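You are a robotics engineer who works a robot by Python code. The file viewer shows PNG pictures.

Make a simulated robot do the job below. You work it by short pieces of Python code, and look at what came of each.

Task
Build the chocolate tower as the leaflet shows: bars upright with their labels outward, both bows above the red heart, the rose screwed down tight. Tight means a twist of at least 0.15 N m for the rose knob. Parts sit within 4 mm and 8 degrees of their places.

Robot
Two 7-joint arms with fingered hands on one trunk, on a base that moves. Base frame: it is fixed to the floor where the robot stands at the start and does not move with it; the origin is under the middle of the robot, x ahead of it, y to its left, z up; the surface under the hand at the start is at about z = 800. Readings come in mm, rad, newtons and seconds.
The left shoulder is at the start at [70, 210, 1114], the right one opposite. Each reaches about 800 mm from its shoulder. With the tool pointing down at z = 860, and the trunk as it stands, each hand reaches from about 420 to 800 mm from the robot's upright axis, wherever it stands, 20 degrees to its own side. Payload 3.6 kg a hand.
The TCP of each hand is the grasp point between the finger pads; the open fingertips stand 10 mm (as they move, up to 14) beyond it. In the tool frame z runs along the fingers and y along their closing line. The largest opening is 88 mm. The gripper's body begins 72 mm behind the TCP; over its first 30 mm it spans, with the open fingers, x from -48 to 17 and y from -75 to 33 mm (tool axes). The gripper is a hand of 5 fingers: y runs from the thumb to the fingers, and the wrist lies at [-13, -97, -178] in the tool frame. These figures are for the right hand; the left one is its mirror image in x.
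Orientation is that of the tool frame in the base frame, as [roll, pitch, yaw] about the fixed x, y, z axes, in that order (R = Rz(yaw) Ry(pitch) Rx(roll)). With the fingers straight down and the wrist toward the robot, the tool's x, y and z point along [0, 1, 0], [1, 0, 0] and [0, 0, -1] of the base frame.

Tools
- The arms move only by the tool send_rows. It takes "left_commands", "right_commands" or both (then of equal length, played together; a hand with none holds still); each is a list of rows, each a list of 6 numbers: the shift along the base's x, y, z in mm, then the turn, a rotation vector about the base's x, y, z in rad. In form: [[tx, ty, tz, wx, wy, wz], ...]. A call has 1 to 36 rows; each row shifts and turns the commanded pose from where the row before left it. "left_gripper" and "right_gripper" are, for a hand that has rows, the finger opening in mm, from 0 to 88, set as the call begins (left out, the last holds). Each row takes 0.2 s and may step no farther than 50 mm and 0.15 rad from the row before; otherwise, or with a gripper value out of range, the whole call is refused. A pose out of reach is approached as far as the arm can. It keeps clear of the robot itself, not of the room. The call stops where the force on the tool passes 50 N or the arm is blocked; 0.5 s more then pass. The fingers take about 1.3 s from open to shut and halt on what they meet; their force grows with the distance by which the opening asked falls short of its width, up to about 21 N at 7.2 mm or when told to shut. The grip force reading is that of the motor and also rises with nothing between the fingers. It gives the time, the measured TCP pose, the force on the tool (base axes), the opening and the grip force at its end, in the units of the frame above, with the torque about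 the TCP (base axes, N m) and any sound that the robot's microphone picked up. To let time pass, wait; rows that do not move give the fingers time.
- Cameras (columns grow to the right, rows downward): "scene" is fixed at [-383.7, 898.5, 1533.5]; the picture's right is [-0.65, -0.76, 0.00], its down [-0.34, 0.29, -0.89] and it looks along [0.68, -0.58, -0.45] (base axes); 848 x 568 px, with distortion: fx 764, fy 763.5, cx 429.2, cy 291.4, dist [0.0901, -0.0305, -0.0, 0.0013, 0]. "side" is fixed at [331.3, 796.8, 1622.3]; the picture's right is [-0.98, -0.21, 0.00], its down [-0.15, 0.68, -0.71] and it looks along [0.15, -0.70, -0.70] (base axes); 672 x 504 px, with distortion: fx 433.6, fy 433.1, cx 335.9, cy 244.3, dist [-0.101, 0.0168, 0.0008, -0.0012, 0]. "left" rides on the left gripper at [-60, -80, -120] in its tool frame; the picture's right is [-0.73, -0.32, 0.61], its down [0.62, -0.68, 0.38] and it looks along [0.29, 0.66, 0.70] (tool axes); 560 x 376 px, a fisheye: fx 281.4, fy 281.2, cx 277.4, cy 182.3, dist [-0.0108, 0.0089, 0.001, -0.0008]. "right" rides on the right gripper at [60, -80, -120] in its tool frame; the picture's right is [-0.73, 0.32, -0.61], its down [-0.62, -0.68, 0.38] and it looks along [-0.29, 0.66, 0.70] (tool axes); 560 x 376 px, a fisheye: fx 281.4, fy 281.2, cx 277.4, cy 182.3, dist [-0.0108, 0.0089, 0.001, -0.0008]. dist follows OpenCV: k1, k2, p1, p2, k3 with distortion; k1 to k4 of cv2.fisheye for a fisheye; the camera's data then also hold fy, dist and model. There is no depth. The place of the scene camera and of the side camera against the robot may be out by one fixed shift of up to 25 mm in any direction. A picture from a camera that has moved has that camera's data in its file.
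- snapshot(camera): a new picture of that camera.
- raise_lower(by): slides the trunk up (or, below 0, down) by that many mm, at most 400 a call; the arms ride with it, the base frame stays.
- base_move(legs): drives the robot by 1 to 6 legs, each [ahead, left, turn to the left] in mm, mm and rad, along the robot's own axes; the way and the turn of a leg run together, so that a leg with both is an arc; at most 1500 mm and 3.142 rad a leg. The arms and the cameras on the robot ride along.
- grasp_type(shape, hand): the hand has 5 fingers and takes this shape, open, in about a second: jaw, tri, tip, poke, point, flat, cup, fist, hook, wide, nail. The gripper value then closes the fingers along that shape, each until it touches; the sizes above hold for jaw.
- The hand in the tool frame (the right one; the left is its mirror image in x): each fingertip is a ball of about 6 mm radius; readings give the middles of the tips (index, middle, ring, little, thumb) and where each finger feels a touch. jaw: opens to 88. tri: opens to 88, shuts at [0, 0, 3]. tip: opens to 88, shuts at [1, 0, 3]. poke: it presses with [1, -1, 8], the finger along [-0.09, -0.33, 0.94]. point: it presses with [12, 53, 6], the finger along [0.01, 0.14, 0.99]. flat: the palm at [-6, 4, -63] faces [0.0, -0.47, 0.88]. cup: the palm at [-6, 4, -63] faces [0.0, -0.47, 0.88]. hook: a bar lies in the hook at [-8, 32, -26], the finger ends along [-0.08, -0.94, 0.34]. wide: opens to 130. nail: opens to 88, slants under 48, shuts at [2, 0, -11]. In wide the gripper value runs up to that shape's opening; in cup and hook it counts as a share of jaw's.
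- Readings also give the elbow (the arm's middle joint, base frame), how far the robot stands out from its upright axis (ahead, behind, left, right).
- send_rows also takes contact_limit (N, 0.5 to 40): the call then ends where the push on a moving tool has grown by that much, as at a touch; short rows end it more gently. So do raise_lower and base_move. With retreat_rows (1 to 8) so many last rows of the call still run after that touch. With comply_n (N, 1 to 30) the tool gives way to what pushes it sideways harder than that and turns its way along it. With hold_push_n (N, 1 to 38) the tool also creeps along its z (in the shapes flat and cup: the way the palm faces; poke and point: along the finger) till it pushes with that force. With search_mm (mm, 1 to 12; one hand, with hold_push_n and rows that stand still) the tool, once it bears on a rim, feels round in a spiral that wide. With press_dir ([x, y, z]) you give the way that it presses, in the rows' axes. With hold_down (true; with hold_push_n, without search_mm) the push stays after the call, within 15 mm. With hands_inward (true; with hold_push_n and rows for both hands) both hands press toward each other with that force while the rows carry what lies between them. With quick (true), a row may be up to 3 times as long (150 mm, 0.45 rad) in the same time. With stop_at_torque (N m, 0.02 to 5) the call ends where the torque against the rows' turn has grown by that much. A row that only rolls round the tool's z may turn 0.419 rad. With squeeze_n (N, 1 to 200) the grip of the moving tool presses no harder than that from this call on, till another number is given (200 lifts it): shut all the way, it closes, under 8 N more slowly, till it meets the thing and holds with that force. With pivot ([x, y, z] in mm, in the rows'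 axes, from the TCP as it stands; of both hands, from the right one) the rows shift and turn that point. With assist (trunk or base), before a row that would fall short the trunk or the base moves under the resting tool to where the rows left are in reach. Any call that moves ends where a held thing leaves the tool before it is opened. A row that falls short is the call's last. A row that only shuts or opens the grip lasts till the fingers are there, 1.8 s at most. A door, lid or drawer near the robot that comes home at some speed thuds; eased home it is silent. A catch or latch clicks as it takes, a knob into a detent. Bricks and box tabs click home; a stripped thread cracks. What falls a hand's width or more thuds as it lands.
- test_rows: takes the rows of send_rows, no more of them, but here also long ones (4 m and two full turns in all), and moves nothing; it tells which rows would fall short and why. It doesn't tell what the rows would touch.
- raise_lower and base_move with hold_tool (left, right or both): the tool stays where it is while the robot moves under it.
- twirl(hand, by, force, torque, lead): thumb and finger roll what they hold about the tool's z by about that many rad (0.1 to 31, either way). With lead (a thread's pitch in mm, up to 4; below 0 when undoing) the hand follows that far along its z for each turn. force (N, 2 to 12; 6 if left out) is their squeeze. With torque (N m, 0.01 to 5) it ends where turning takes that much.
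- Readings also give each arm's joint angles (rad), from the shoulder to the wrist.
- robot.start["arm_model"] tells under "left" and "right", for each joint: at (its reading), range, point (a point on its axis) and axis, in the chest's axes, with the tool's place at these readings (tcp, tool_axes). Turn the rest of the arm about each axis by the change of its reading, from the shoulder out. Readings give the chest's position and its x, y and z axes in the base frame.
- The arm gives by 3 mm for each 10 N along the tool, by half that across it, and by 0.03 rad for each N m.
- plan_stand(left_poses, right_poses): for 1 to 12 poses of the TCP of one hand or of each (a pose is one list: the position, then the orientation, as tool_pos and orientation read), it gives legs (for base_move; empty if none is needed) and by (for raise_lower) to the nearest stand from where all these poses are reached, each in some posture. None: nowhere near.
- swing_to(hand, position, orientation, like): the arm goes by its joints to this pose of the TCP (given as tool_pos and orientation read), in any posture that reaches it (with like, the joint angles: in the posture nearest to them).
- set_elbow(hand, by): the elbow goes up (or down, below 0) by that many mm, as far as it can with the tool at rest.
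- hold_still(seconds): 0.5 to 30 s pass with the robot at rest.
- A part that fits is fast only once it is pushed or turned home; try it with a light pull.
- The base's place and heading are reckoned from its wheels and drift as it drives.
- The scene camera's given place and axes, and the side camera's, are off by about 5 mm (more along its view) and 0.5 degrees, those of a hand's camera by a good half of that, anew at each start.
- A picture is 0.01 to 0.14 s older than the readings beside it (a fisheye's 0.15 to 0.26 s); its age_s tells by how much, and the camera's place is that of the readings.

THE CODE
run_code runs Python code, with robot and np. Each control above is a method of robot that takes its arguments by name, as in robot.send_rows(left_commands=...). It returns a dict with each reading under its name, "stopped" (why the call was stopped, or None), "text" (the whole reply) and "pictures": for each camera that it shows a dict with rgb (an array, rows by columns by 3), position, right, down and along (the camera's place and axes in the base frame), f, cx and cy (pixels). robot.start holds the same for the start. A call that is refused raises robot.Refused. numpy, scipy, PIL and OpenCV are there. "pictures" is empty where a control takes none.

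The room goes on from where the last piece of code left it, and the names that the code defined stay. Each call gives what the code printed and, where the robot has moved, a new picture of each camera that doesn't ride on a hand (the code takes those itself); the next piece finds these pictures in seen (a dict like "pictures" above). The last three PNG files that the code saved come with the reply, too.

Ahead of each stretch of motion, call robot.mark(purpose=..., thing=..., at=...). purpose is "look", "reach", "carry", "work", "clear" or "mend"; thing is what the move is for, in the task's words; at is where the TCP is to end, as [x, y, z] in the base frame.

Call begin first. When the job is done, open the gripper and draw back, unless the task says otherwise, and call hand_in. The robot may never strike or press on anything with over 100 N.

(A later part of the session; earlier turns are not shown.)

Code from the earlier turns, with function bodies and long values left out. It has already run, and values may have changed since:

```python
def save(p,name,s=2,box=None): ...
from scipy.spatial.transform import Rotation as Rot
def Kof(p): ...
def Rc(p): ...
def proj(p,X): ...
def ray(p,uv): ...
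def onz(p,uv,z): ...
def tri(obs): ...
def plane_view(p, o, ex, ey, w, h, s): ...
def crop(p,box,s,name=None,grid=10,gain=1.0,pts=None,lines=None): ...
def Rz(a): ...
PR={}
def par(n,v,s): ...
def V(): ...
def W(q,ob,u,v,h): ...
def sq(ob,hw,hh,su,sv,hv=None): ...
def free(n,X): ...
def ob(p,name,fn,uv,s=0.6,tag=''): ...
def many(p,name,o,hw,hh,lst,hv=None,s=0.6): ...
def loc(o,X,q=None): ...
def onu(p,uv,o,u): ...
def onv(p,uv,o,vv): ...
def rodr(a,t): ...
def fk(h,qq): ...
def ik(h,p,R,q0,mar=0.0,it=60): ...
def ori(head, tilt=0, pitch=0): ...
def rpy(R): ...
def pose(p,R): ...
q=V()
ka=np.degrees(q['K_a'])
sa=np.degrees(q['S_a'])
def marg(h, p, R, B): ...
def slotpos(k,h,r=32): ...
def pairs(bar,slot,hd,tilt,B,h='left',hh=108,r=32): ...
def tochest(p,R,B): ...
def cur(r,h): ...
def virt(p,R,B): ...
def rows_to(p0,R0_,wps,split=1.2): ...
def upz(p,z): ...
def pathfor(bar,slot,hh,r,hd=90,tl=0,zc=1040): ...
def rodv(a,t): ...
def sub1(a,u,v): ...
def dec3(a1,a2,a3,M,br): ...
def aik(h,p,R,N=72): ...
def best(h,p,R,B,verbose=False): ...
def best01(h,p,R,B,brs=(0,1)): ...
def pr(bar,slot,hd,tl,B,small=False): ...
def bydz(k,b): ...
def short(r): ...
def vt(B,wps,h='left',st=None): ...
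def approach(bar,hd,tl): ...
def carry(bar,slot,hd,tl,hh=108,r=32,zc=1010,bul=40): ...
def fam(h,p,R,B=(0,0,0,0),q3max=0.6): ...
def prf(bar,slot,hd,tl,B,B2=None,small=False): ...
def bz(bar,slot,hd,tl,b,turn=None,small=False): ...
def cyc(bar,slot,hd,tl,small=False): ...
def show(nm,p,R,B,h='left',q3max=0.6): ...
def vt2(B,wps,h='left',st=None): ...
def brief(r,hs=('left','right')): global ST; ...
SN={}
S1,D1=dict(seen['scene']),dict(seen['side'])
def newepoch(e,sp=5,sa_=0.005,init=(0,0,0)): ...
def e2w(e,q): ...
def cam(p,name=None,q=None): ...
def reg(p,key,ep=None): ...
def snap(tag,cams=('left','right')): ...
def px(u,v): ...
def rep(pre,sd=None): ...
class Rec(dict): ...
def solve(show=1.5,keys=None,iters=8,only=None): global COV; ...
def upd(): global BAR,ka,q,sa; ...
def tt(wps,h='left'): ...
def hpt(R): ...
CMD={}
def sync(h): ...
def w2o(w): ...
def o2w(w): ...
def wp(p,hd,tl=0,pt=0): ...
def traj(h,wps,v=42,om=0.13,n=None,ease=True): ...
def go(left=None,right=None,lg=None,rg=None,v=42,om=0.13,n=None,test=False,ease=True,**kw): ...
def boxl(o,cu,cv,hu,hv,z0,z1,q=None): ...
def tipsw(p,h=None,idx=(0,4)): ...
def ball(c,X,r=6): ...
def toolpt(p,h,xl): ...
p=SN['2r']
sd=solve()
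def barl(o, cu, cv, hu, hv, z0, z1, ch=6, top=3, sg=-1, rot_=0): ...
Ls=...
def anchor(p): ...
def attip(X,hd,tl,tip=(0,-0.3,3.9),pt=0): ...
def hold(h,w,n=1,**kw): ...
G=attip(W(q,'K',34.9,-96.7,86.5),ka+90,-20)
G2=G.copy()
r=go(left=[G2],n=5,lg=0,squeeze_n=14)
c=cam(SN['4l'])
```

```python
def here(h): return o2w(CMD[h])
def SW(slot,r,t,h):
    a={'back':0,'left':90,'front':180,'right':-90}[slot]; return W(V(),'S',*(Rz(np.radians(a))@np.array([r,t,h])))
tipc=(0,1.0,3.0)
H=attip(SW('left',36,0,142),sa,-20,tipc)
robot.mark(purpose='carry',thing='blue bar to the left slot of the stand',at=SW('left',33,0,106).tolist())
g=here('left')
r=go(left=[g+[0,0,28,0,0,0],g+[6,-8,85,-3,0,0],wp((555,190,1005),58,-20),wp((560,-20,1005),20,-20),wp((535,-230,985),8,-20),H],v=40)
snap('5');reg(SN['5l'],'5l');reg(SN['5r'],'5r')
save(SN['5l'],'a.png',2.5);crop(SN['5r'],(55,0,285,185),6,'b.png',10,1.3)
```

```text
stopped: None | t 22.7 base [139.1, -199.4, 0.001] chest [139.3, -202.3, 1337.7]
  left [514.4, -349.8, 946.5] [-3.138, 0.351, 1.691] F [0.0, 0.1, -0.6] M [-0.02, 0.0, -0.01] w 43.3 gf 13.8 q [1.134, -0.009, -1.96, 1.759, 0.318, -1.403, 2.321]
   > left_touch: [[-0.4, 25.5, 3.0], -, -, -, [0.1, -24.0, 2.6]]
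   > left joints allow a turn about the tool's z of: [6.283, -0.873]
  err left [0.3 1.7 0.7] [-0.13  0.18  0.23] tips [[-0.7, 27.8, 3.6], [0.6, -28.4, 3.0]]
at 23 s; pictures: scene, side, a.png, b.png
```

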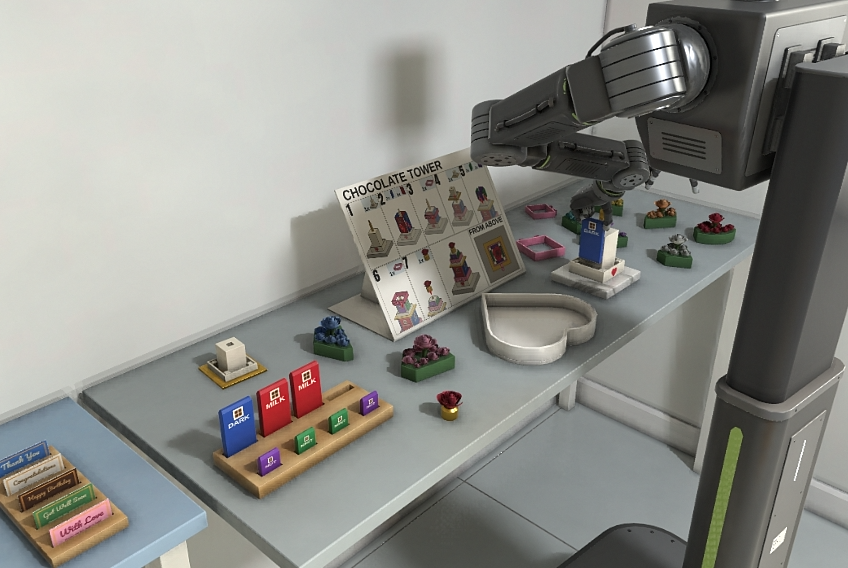

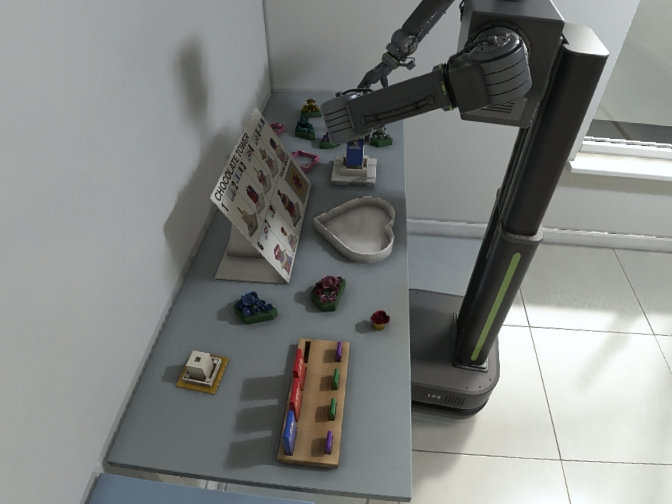

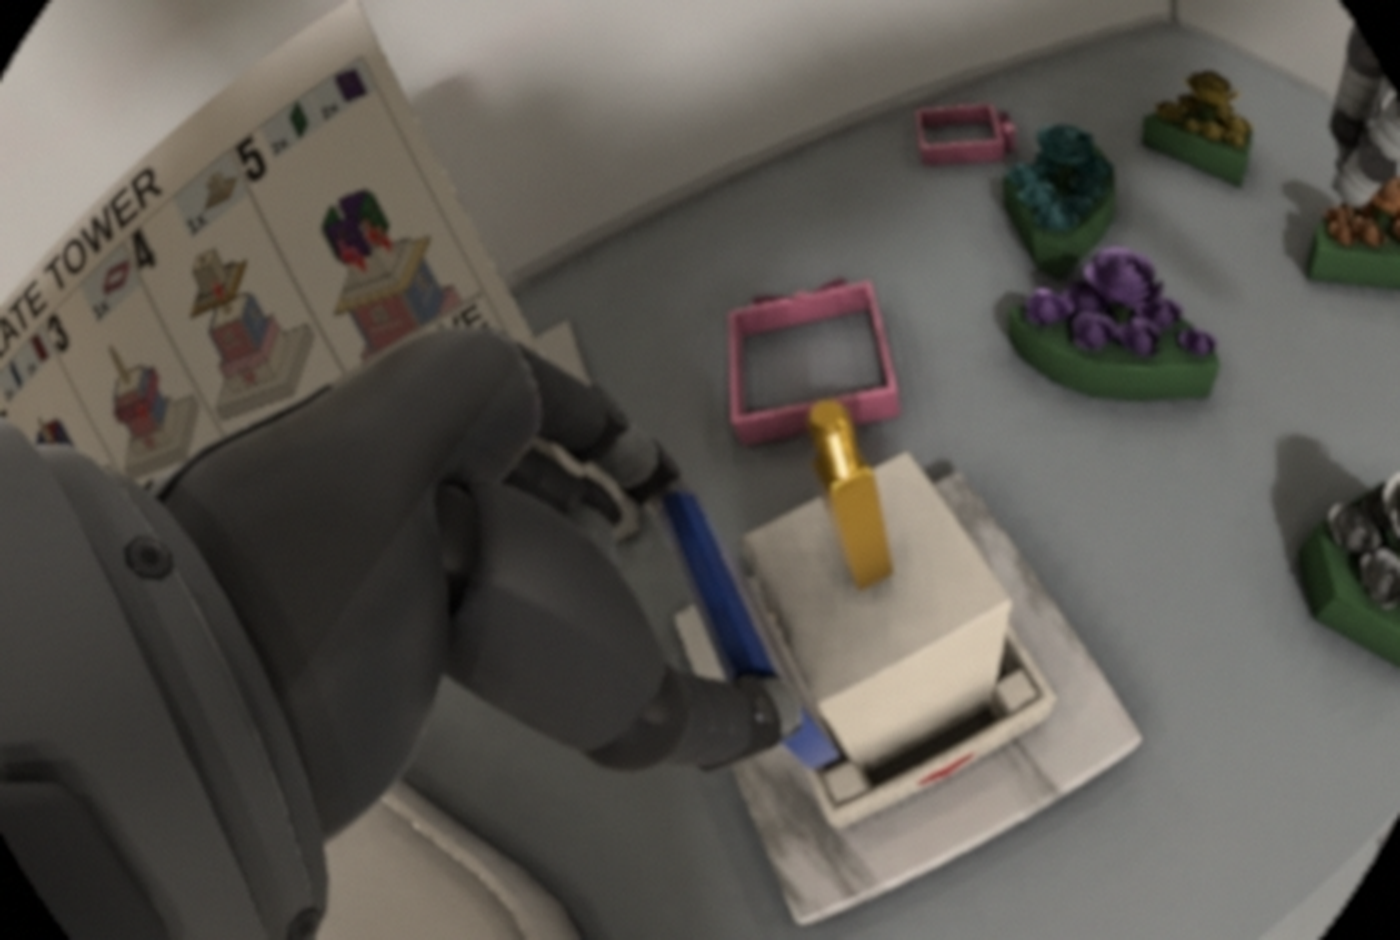

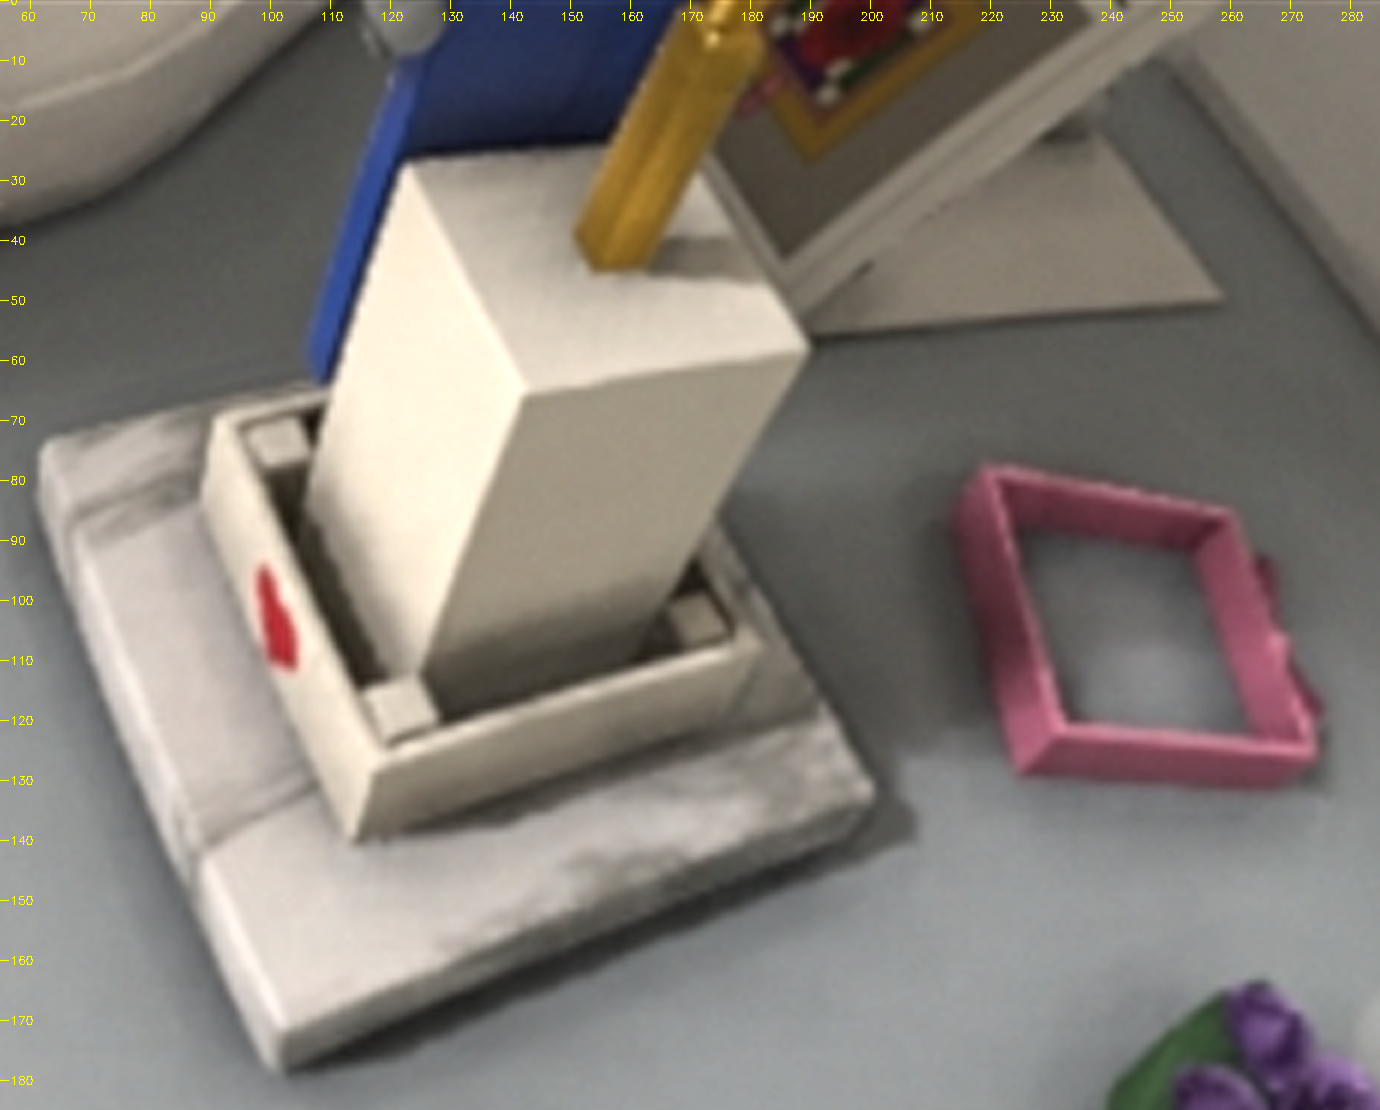

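```python
S5,D5=dict(seen['scene']),dict(seen['side']);S5['name']='scene';D5['name']='side'
def standl():
    return boxl('S',0,0,q['S_c'],q['S_c'],q['S_wh'],q['S_ch'])+boxl('S',0,0,q['S_w'],q['S_w'],q['S_wh'],q['S_wh'])[:1]+boxl('S',0,0,q['S_pl'],q['S_pl'],q['S_ph'],q['S_ph'])[:1]
def heldl(p,hw=25,ht=5,up=10.5,dn=79,tl=-20,tip=(0,1,3),ch=4,h='left',swing=0,du=0,col=(255,0,255)):
    Rl=rodr([0,1,0],np.radians(-tl+swing));q_=V()
    prof=[(0,-up),(ht,-up+ch),(ht,dn-ch),(0,dn),(-ht,dn-ch),(-ht,-up+ch),(0,-up)]
    f=lambda u,v,z: toolpt(p,h,np.array(tip)+Rl@np.array([u+du,v,z]))(q_)
    return [([f(u,s*hw,z) for u,z in prof],col) for s in(1,-1)]+[([f(u,s*hw,z) for s in(1,-1)],col) for u,z in prof[:6]]
c=cam(SN['5l'])
crop(c,(255,150,470,376),6,'a.png',10,1.3)
crop(c,(255,150,470,376),6,'b.png',10,1.3,lines=standl()+heldl(SN['5l']))
crop(cam(S5),(560,195,635,295),12,'c.png',10,1.1,lines=heldl(SN['5l']))
```

```text
at 23 s; pictures: a.png, b.png, c.png
```

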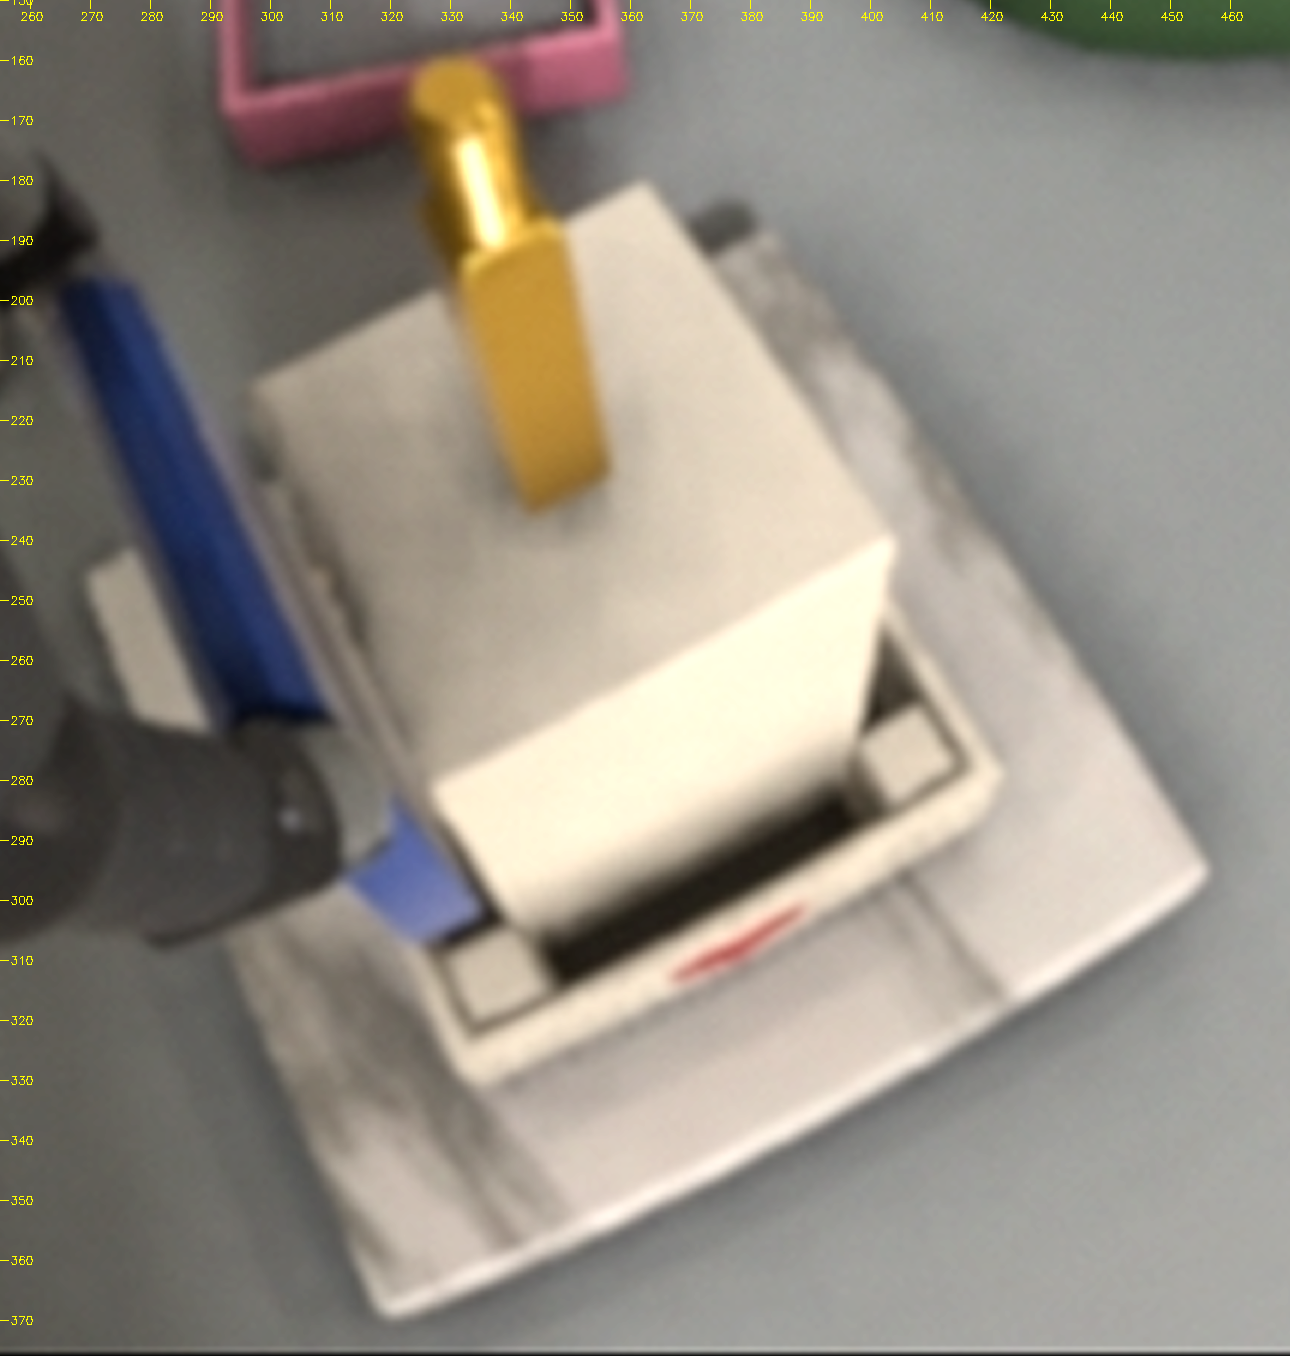

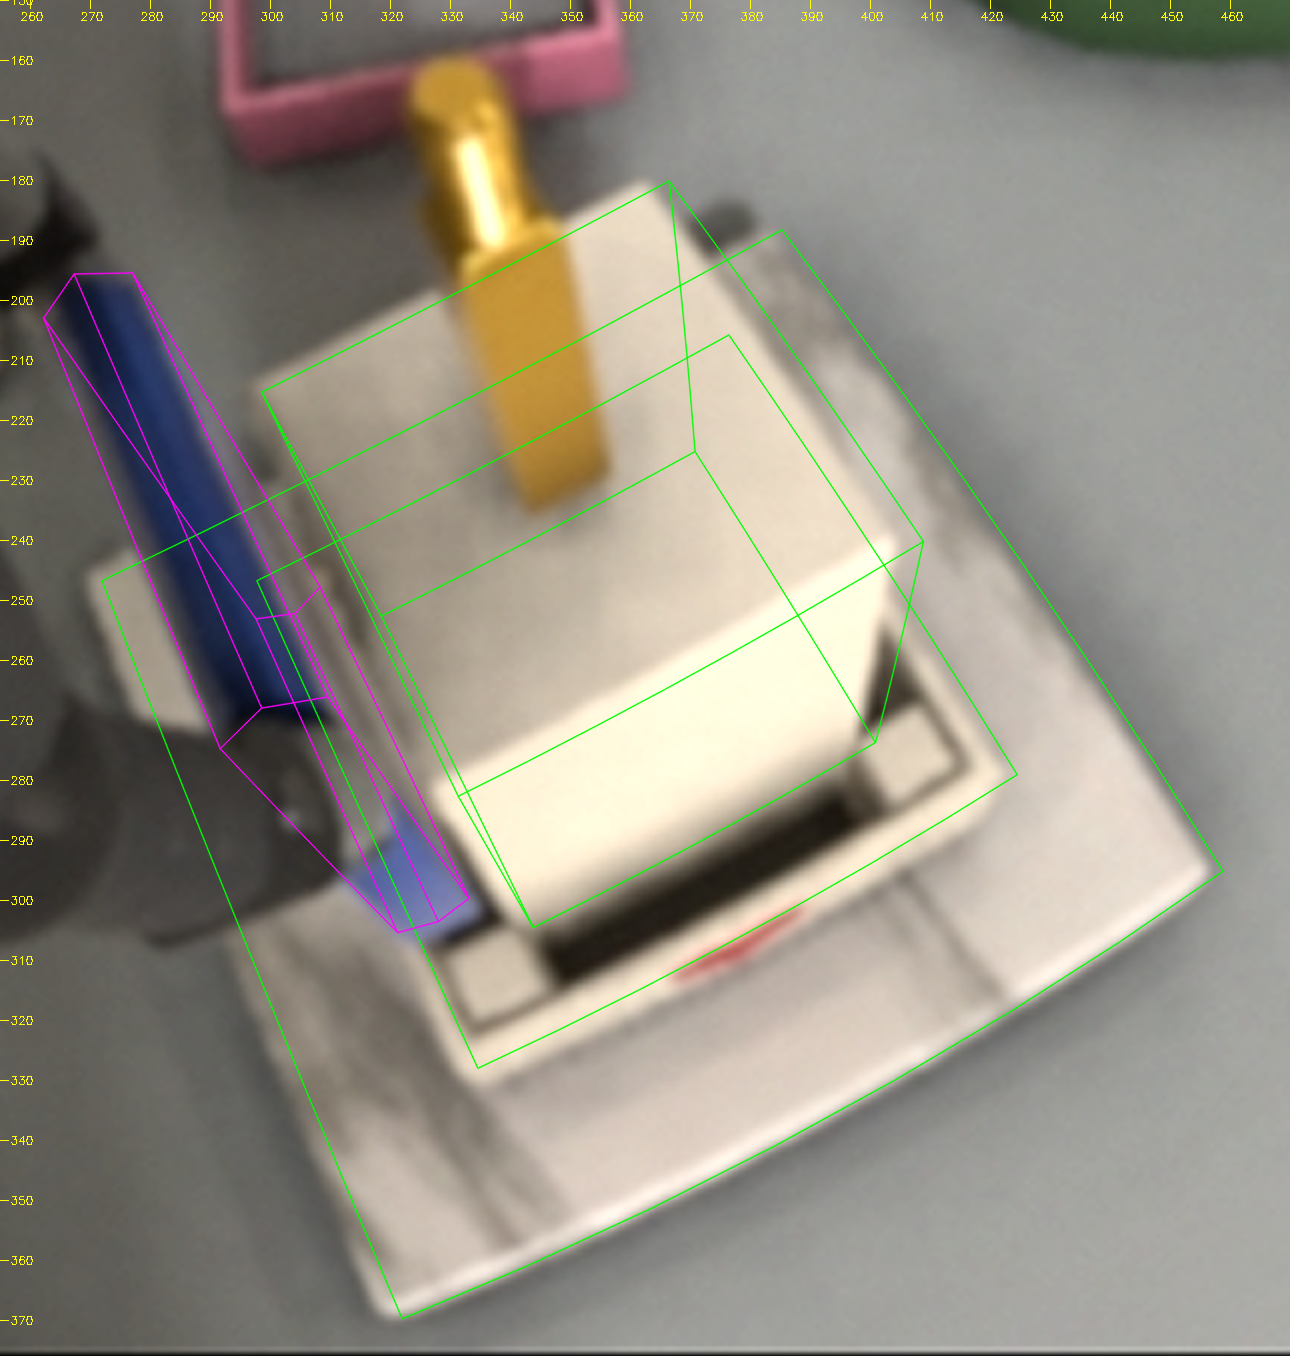

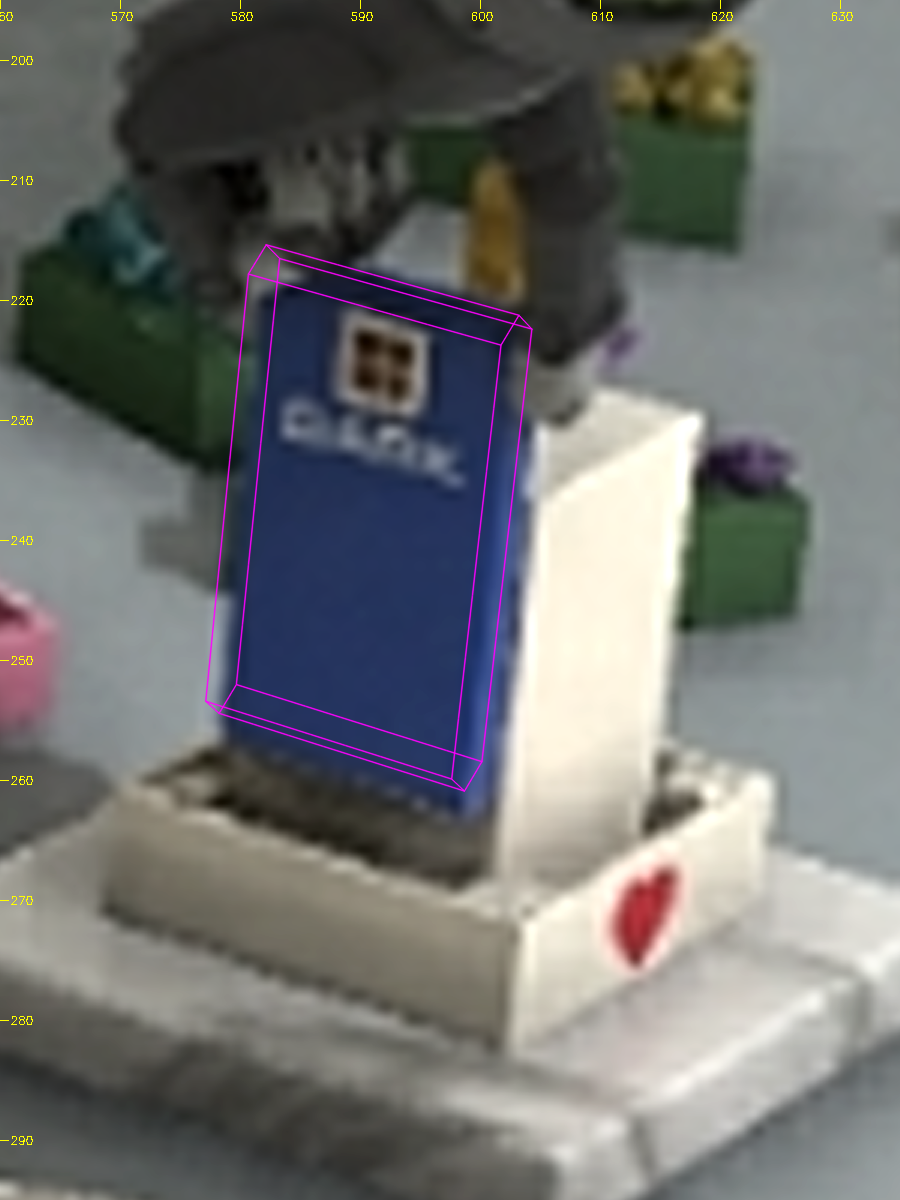

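```python
for k in PR:
    if k[0].isdigit() and '_p' in k: PR[k][2]=1.0
    if k[0].isdigit() and '_r' in k: PR[k][2]=0.0018
def reg(p,key,ep=None):
    p['key']=key
    if ep is not None:p['ep']=ep
    if f'{key}_p0' not in PR:
        for i in range(3): par(f'{key}_p{i}',0,1.0);par(f'{key}_r{i}',0,0.0018)
def clk(p,box,s,o,hw,hh,lst,hv=None,sg=0.6):
    many(p,p['name'],o,hw,hh,[(a,b,u/s+box[0],v/s+box[1]) for a,b,u,v in lst],hv,sg)
p=SN['5l'];bx=(255,150);par('S_wi',39.5,1)
clk(p,bx,6,'S','c','ch',[(1,1,248,385),(1,-1,645,180),(-1,-1,897,540),(-1,1,430,792)],sg=.5)
clk(p,bx,6,'S','pl','ph',[(1,1,85,572),(-1,1,385,1322),(-1,-1,1212,872),(1,-1,765,228)],sg=.8)
clk(p,bx,6,'S','w','wh',[(-1,-1,1003,770)]);clk(p,bx,6,'S','wi','wh',[(-1,1,472,1037),(-1,-1,966,762)],sg=.5)
clk(p,bx,6,'S','r','ch',[(-1,1,530,517),(-1,-1,613,475)]);clk(p,bx,6,'S','r','tip',[(0,0,455,90)]);clk(p,bx,6,'S','r','sh',[(-1,1,463,268),(-1,-1,560,222)],sg=1)
clk(p,(-.3,-.3),2.5,'A','w','h',[(1,1,728,312),(1,-1,873,280),(-1,-1,899,390),(-1,1,731,422)],sg=.8)
clk(SN['2r'],(55,0),6.5,'S','wi','wh',[(-1,-1,422,812),(-1,1,255,458)])
sd=solve();upd()
rep(('S_','zt','left_','5l','2'),sd)
c=cam(SN['5l'])
print('tip in stand frame',loc('S',toolpt(SN['5l'],'left',(0,1,3))(q)).round(1))
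Ls=heldl(SN['5l'],dn=83)
crop(c,(255,180,375,340),8,'b.png',10,1.3,lines=standl()+Ls)
crop(cam(S5),(560,195,635,295),12,'c.png',10,1.1,lines=Ls+standl())
crop(cam(SN['2r'])|{'rgb':SN['5r']['rgb']},(85,0,185,100),11,'a.png',10,1.3,lines=Ls+standl())
```

```text
resid 0r right S pl ph -1 1 [2.8 0.9]
{'left_p0': (-0.7, 0.8), 'left_r0': (-0.0006, 0.0023), 'left_p1': (-1.1, 0.8), 'left_r1': (0.001, 0.0021), 'left_p2': (-0.1, 1.7), 'left_r2': (0.001, 0.0021), 'zt': (802.0, 1.9), 'S_x': (520.2, 1.2), 'S_y': (-386.6, 1.0), 'S_a': (0.1165, 0.0027), 'S_pl': (69.6, 0.2), 'S_ph': (18.5, 0.7), 'S_w': (42.1, 0.2), 'S_wh': (45.2, 0.7), 'S_c': (26.9, 0.1), 'S_ch': (116.1, 0.7), 'S_sh': (164.2, 1.0), 'S_tip': (180.0, 0.9), '2l_p0': (0.1, 0.9), '2l_r0': (-0.0005, 0.0017), '2l_p1': (0.5, 0.9), '2l_r1': (0.0002, 0.0017), '2l_p2': (0.6, 0.8), '2l_r2': (0.0005, 0.0016), '2r_p0': (0.3, 0.9), '2r_r0': (-0.0001, 0.0016), '2r_p1': (-0.2, 0.9), '2r_r1': (-0.0012, 0.0015), '2r_p2': (0.8, 0.8), '2r_r2': (-0.0007, 0.0016), 'S_r': (4.6286, 0.2), '5l_p0': (-0.2, 0.9), '5l_r0': (0.0004, 0.0016), '5l_p1': (-0.6, 0.9), '5l_r1': (-0.0001, 0.0016), '5l_p2': (-0.3, 0.8), '5l_r2': (0.0001, 0.0016), 'S_wi': (38.9, 0.2)}
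tip in stand frame [ -0.8  35.7 141.3]
at 23 s; pictures: b.png, c.png, a.png
```

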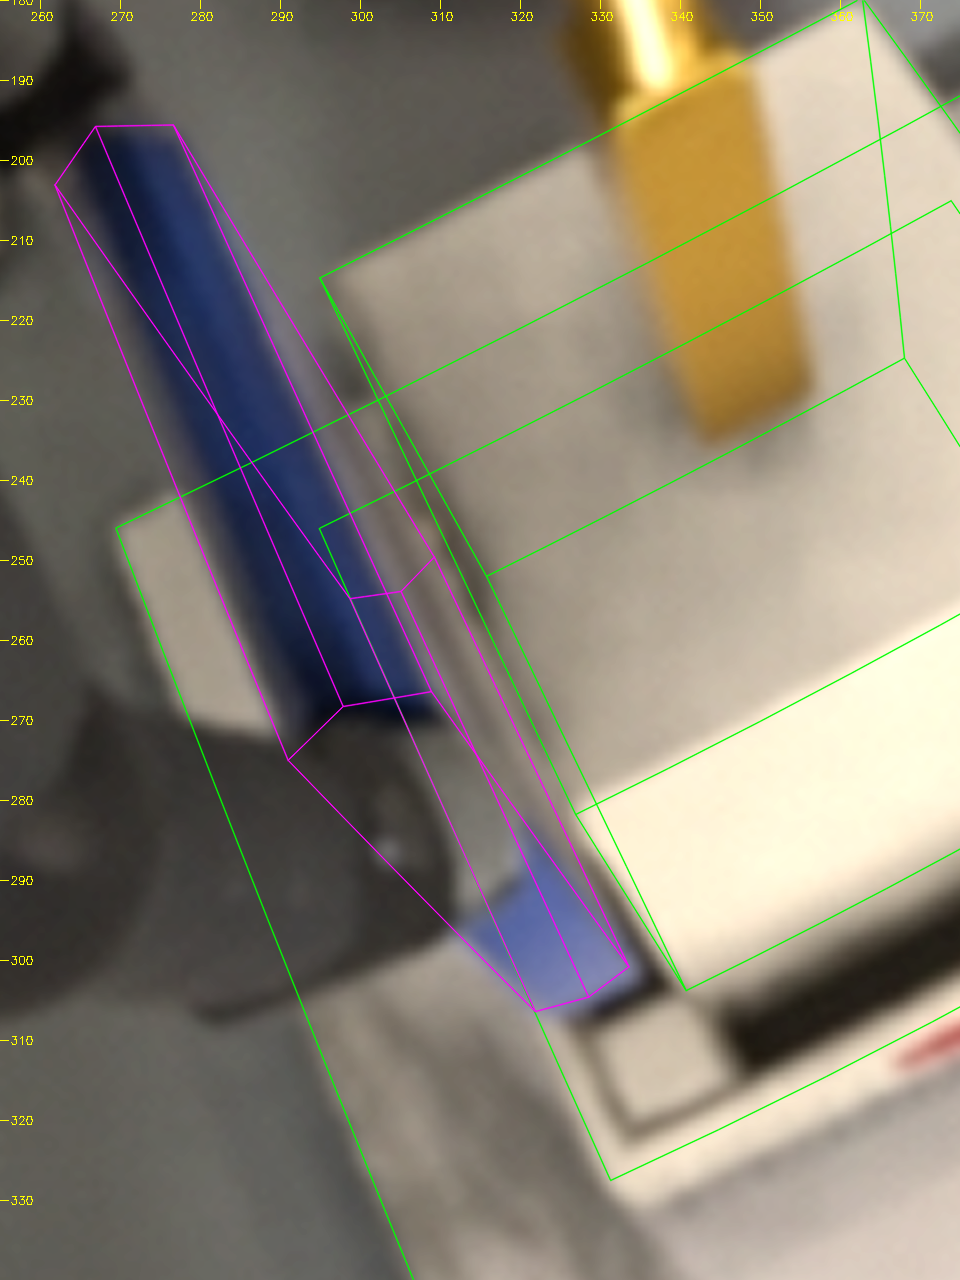

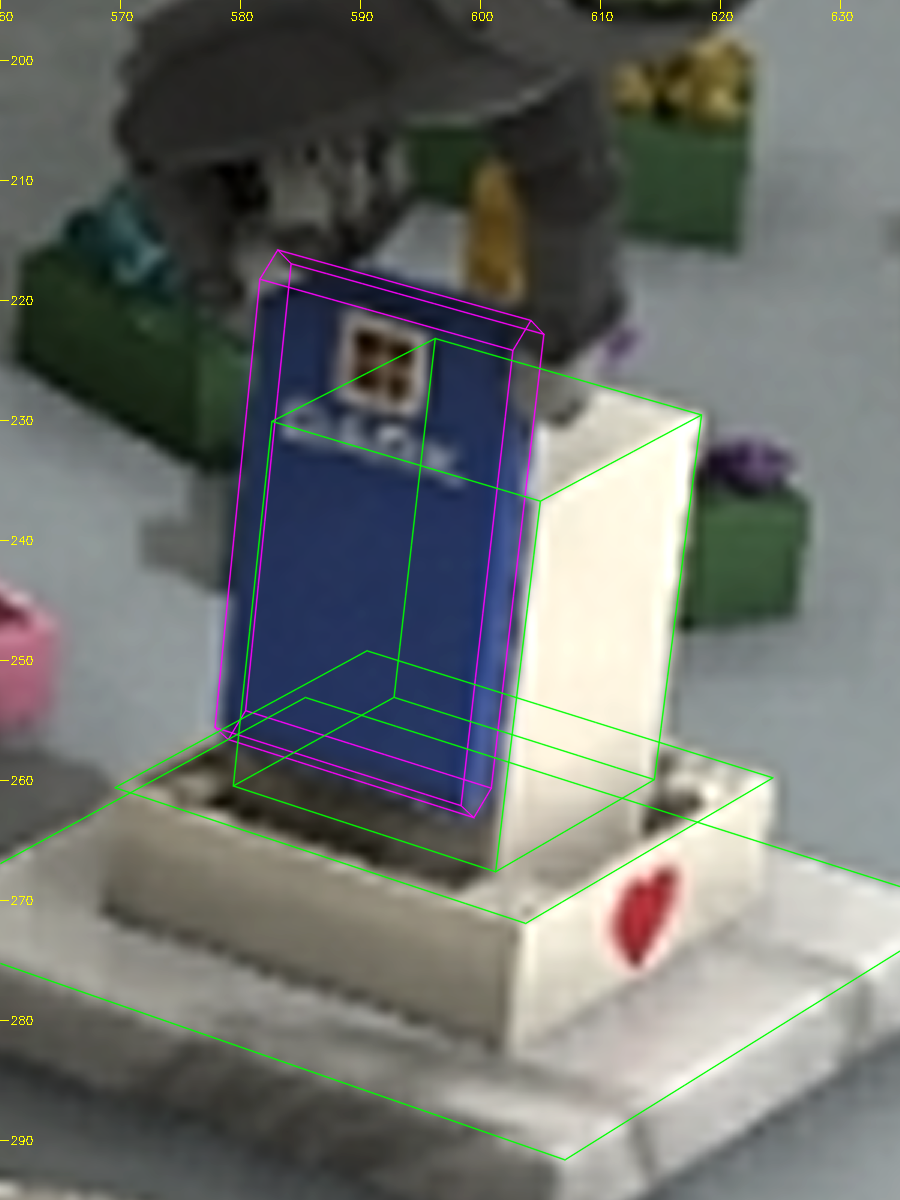

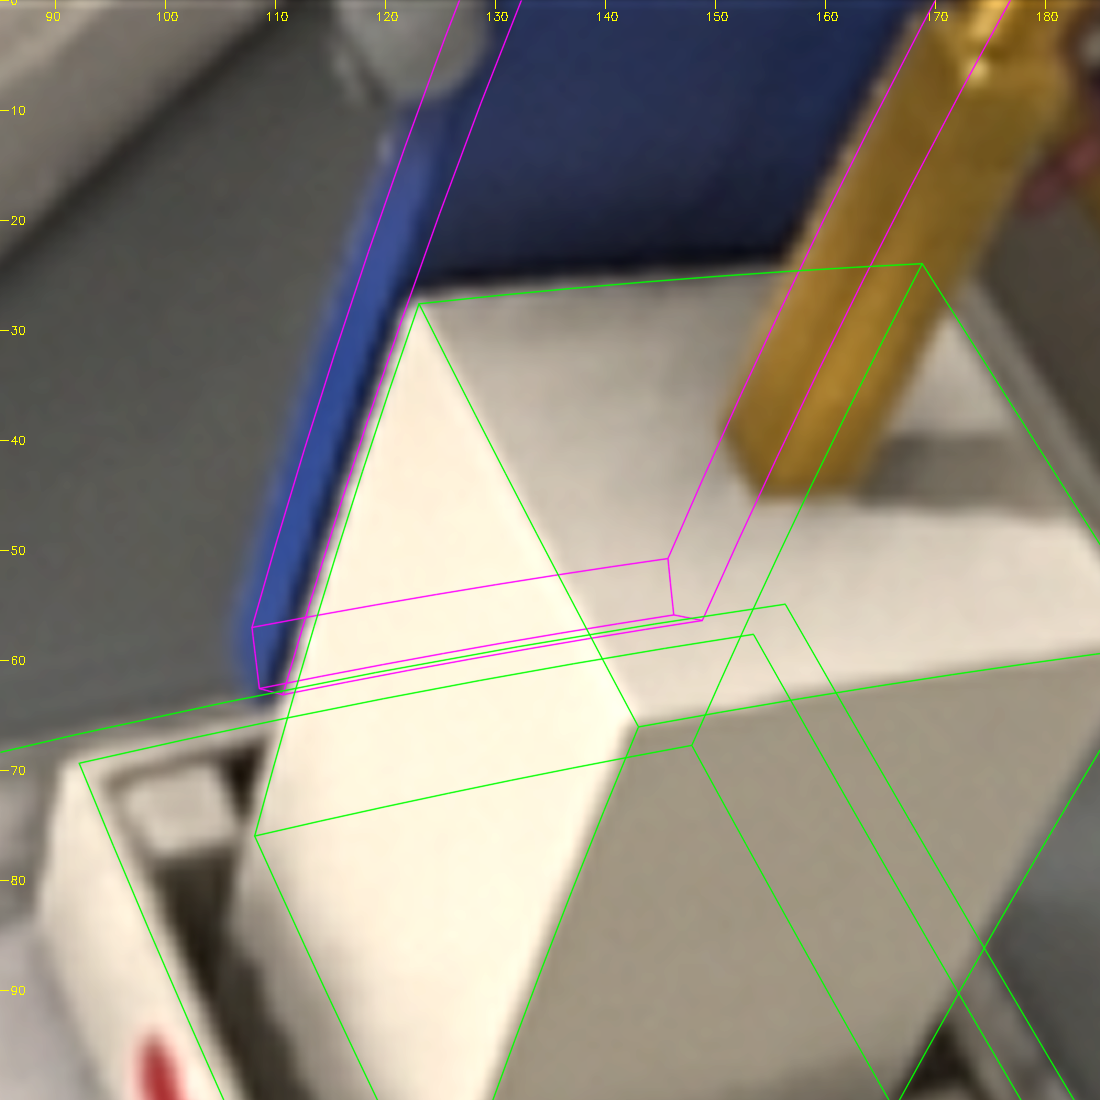

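```python
anchor(SN['5l'])
G=attip(SW('left',33.3,-0.4,137),sa,-20,tipc)
print(loc('S',SW('left',33.3,-0.4,137)))
r=go(left=[G,G-[0,0,15,0,0,0],G-[0,0,36,0,0,0]],v=4,contact_limit=3)
snap('6');reg(SN['6l'],'6l')
print('tip in stand frame',loc('S',toolpt(SN['6l'],'left',(0,1,3))(q)).round(1))
crop(SN['6l'],(235,130,470,376),5,'a.png',10,1.3);crop(SN['6r'],(85,0,185,100),11,'b.png',10,1.3)
```

```text
anchor shift [ 0.05  1.16  0.33  0.31 -0.11  0.23]
[  0.4  33.3 137. ]
stopped: stopped in row 13 (left hand): the force on the tool changed by as much as was asked; the commanded pose now lies on the row's line, as far along as the tool got | t 26.1 base [139.1, -199.3, 0.001] chest [140.8, -202.2, 1336.2]
  left [514.9, -352.4, 906.4] [3.139, 0.345, 1.687] F [0.1, 0.3, 0.3] M [0.03, 0.0, 0.0] w 42.1 gf 13.9 q [1.035, -0.023, -1.976, 1.641, 0.234, -1.344, 2.299]
   > left_touch: [[-0.9, 26.1, 2.8], -, -, -, [-0.5, -23.6, 2.1]]
   > left joints allow a turn about the tool's z of: [6.283, -0.873]
   > stopped in row 13 (left hand): the force on the tool changed by as much as was asked; the commanded pose now lies on the row's line, as far along as the tool got
Traceback (most recent call last):
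  File "code37", line 7, in <module>
    print('tip in stand frame',loc('S',toolpt(SN['6l'],'left',(0,1,3))(q)).round(1))
                                       ~~~~~~~~~~~~~~~~~~~~~~~~~~~~~~~^^^
  File "code31", line 12, in f
    X=p['position']+np.array([q[f'{k}_p{i}'] for i in range(3)])+Rc(p).T@Rot.from_rotvec([q[f'{k}_r{i}'] for i in range(3)]).as_matrix().T@Rc(p)@(X-p['position'])
                              ~^^^^^^^^^^^^^
KeyError: '6l_p0'
at 26 s; pictures: scene, side
```

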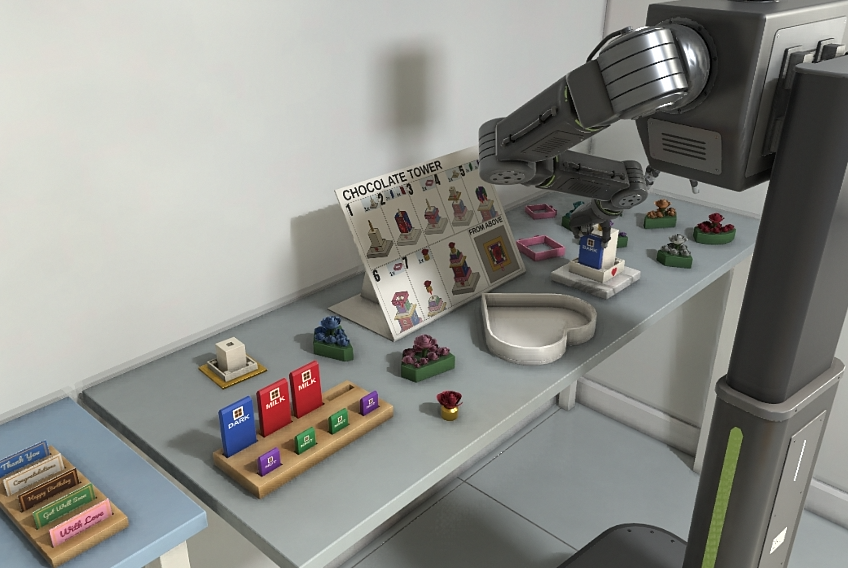

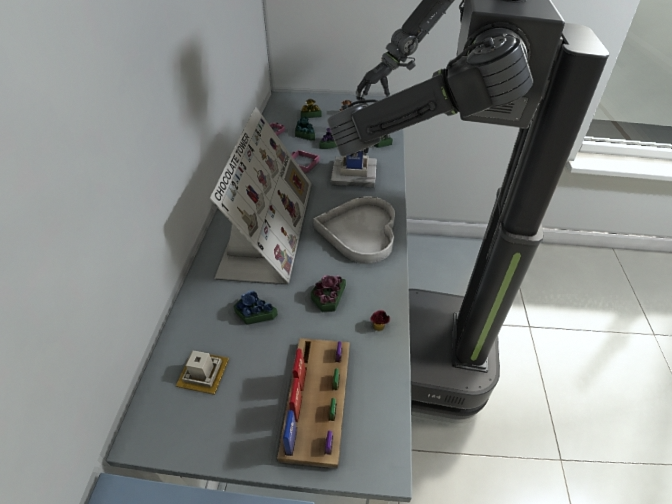

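```python
q=V()
print('tip in stand frame',loc('S',toolpt(SN['6l'],'left',(0,1,3))(q)).round(1))
crop(SN['6l'],(235,130,470,376),5,'a.png',10,1.3);crop(SN['6r'],(85,0,185,100),11,'b.png',10,1.3);crop(seen['scene'],(560,195,635,295),10,'c.png',10,1.1)
```

```text
tip in stand frame [ -0.3  33.6 101.5]
at 26 s; pictures: a.png, b.png, c.png
```

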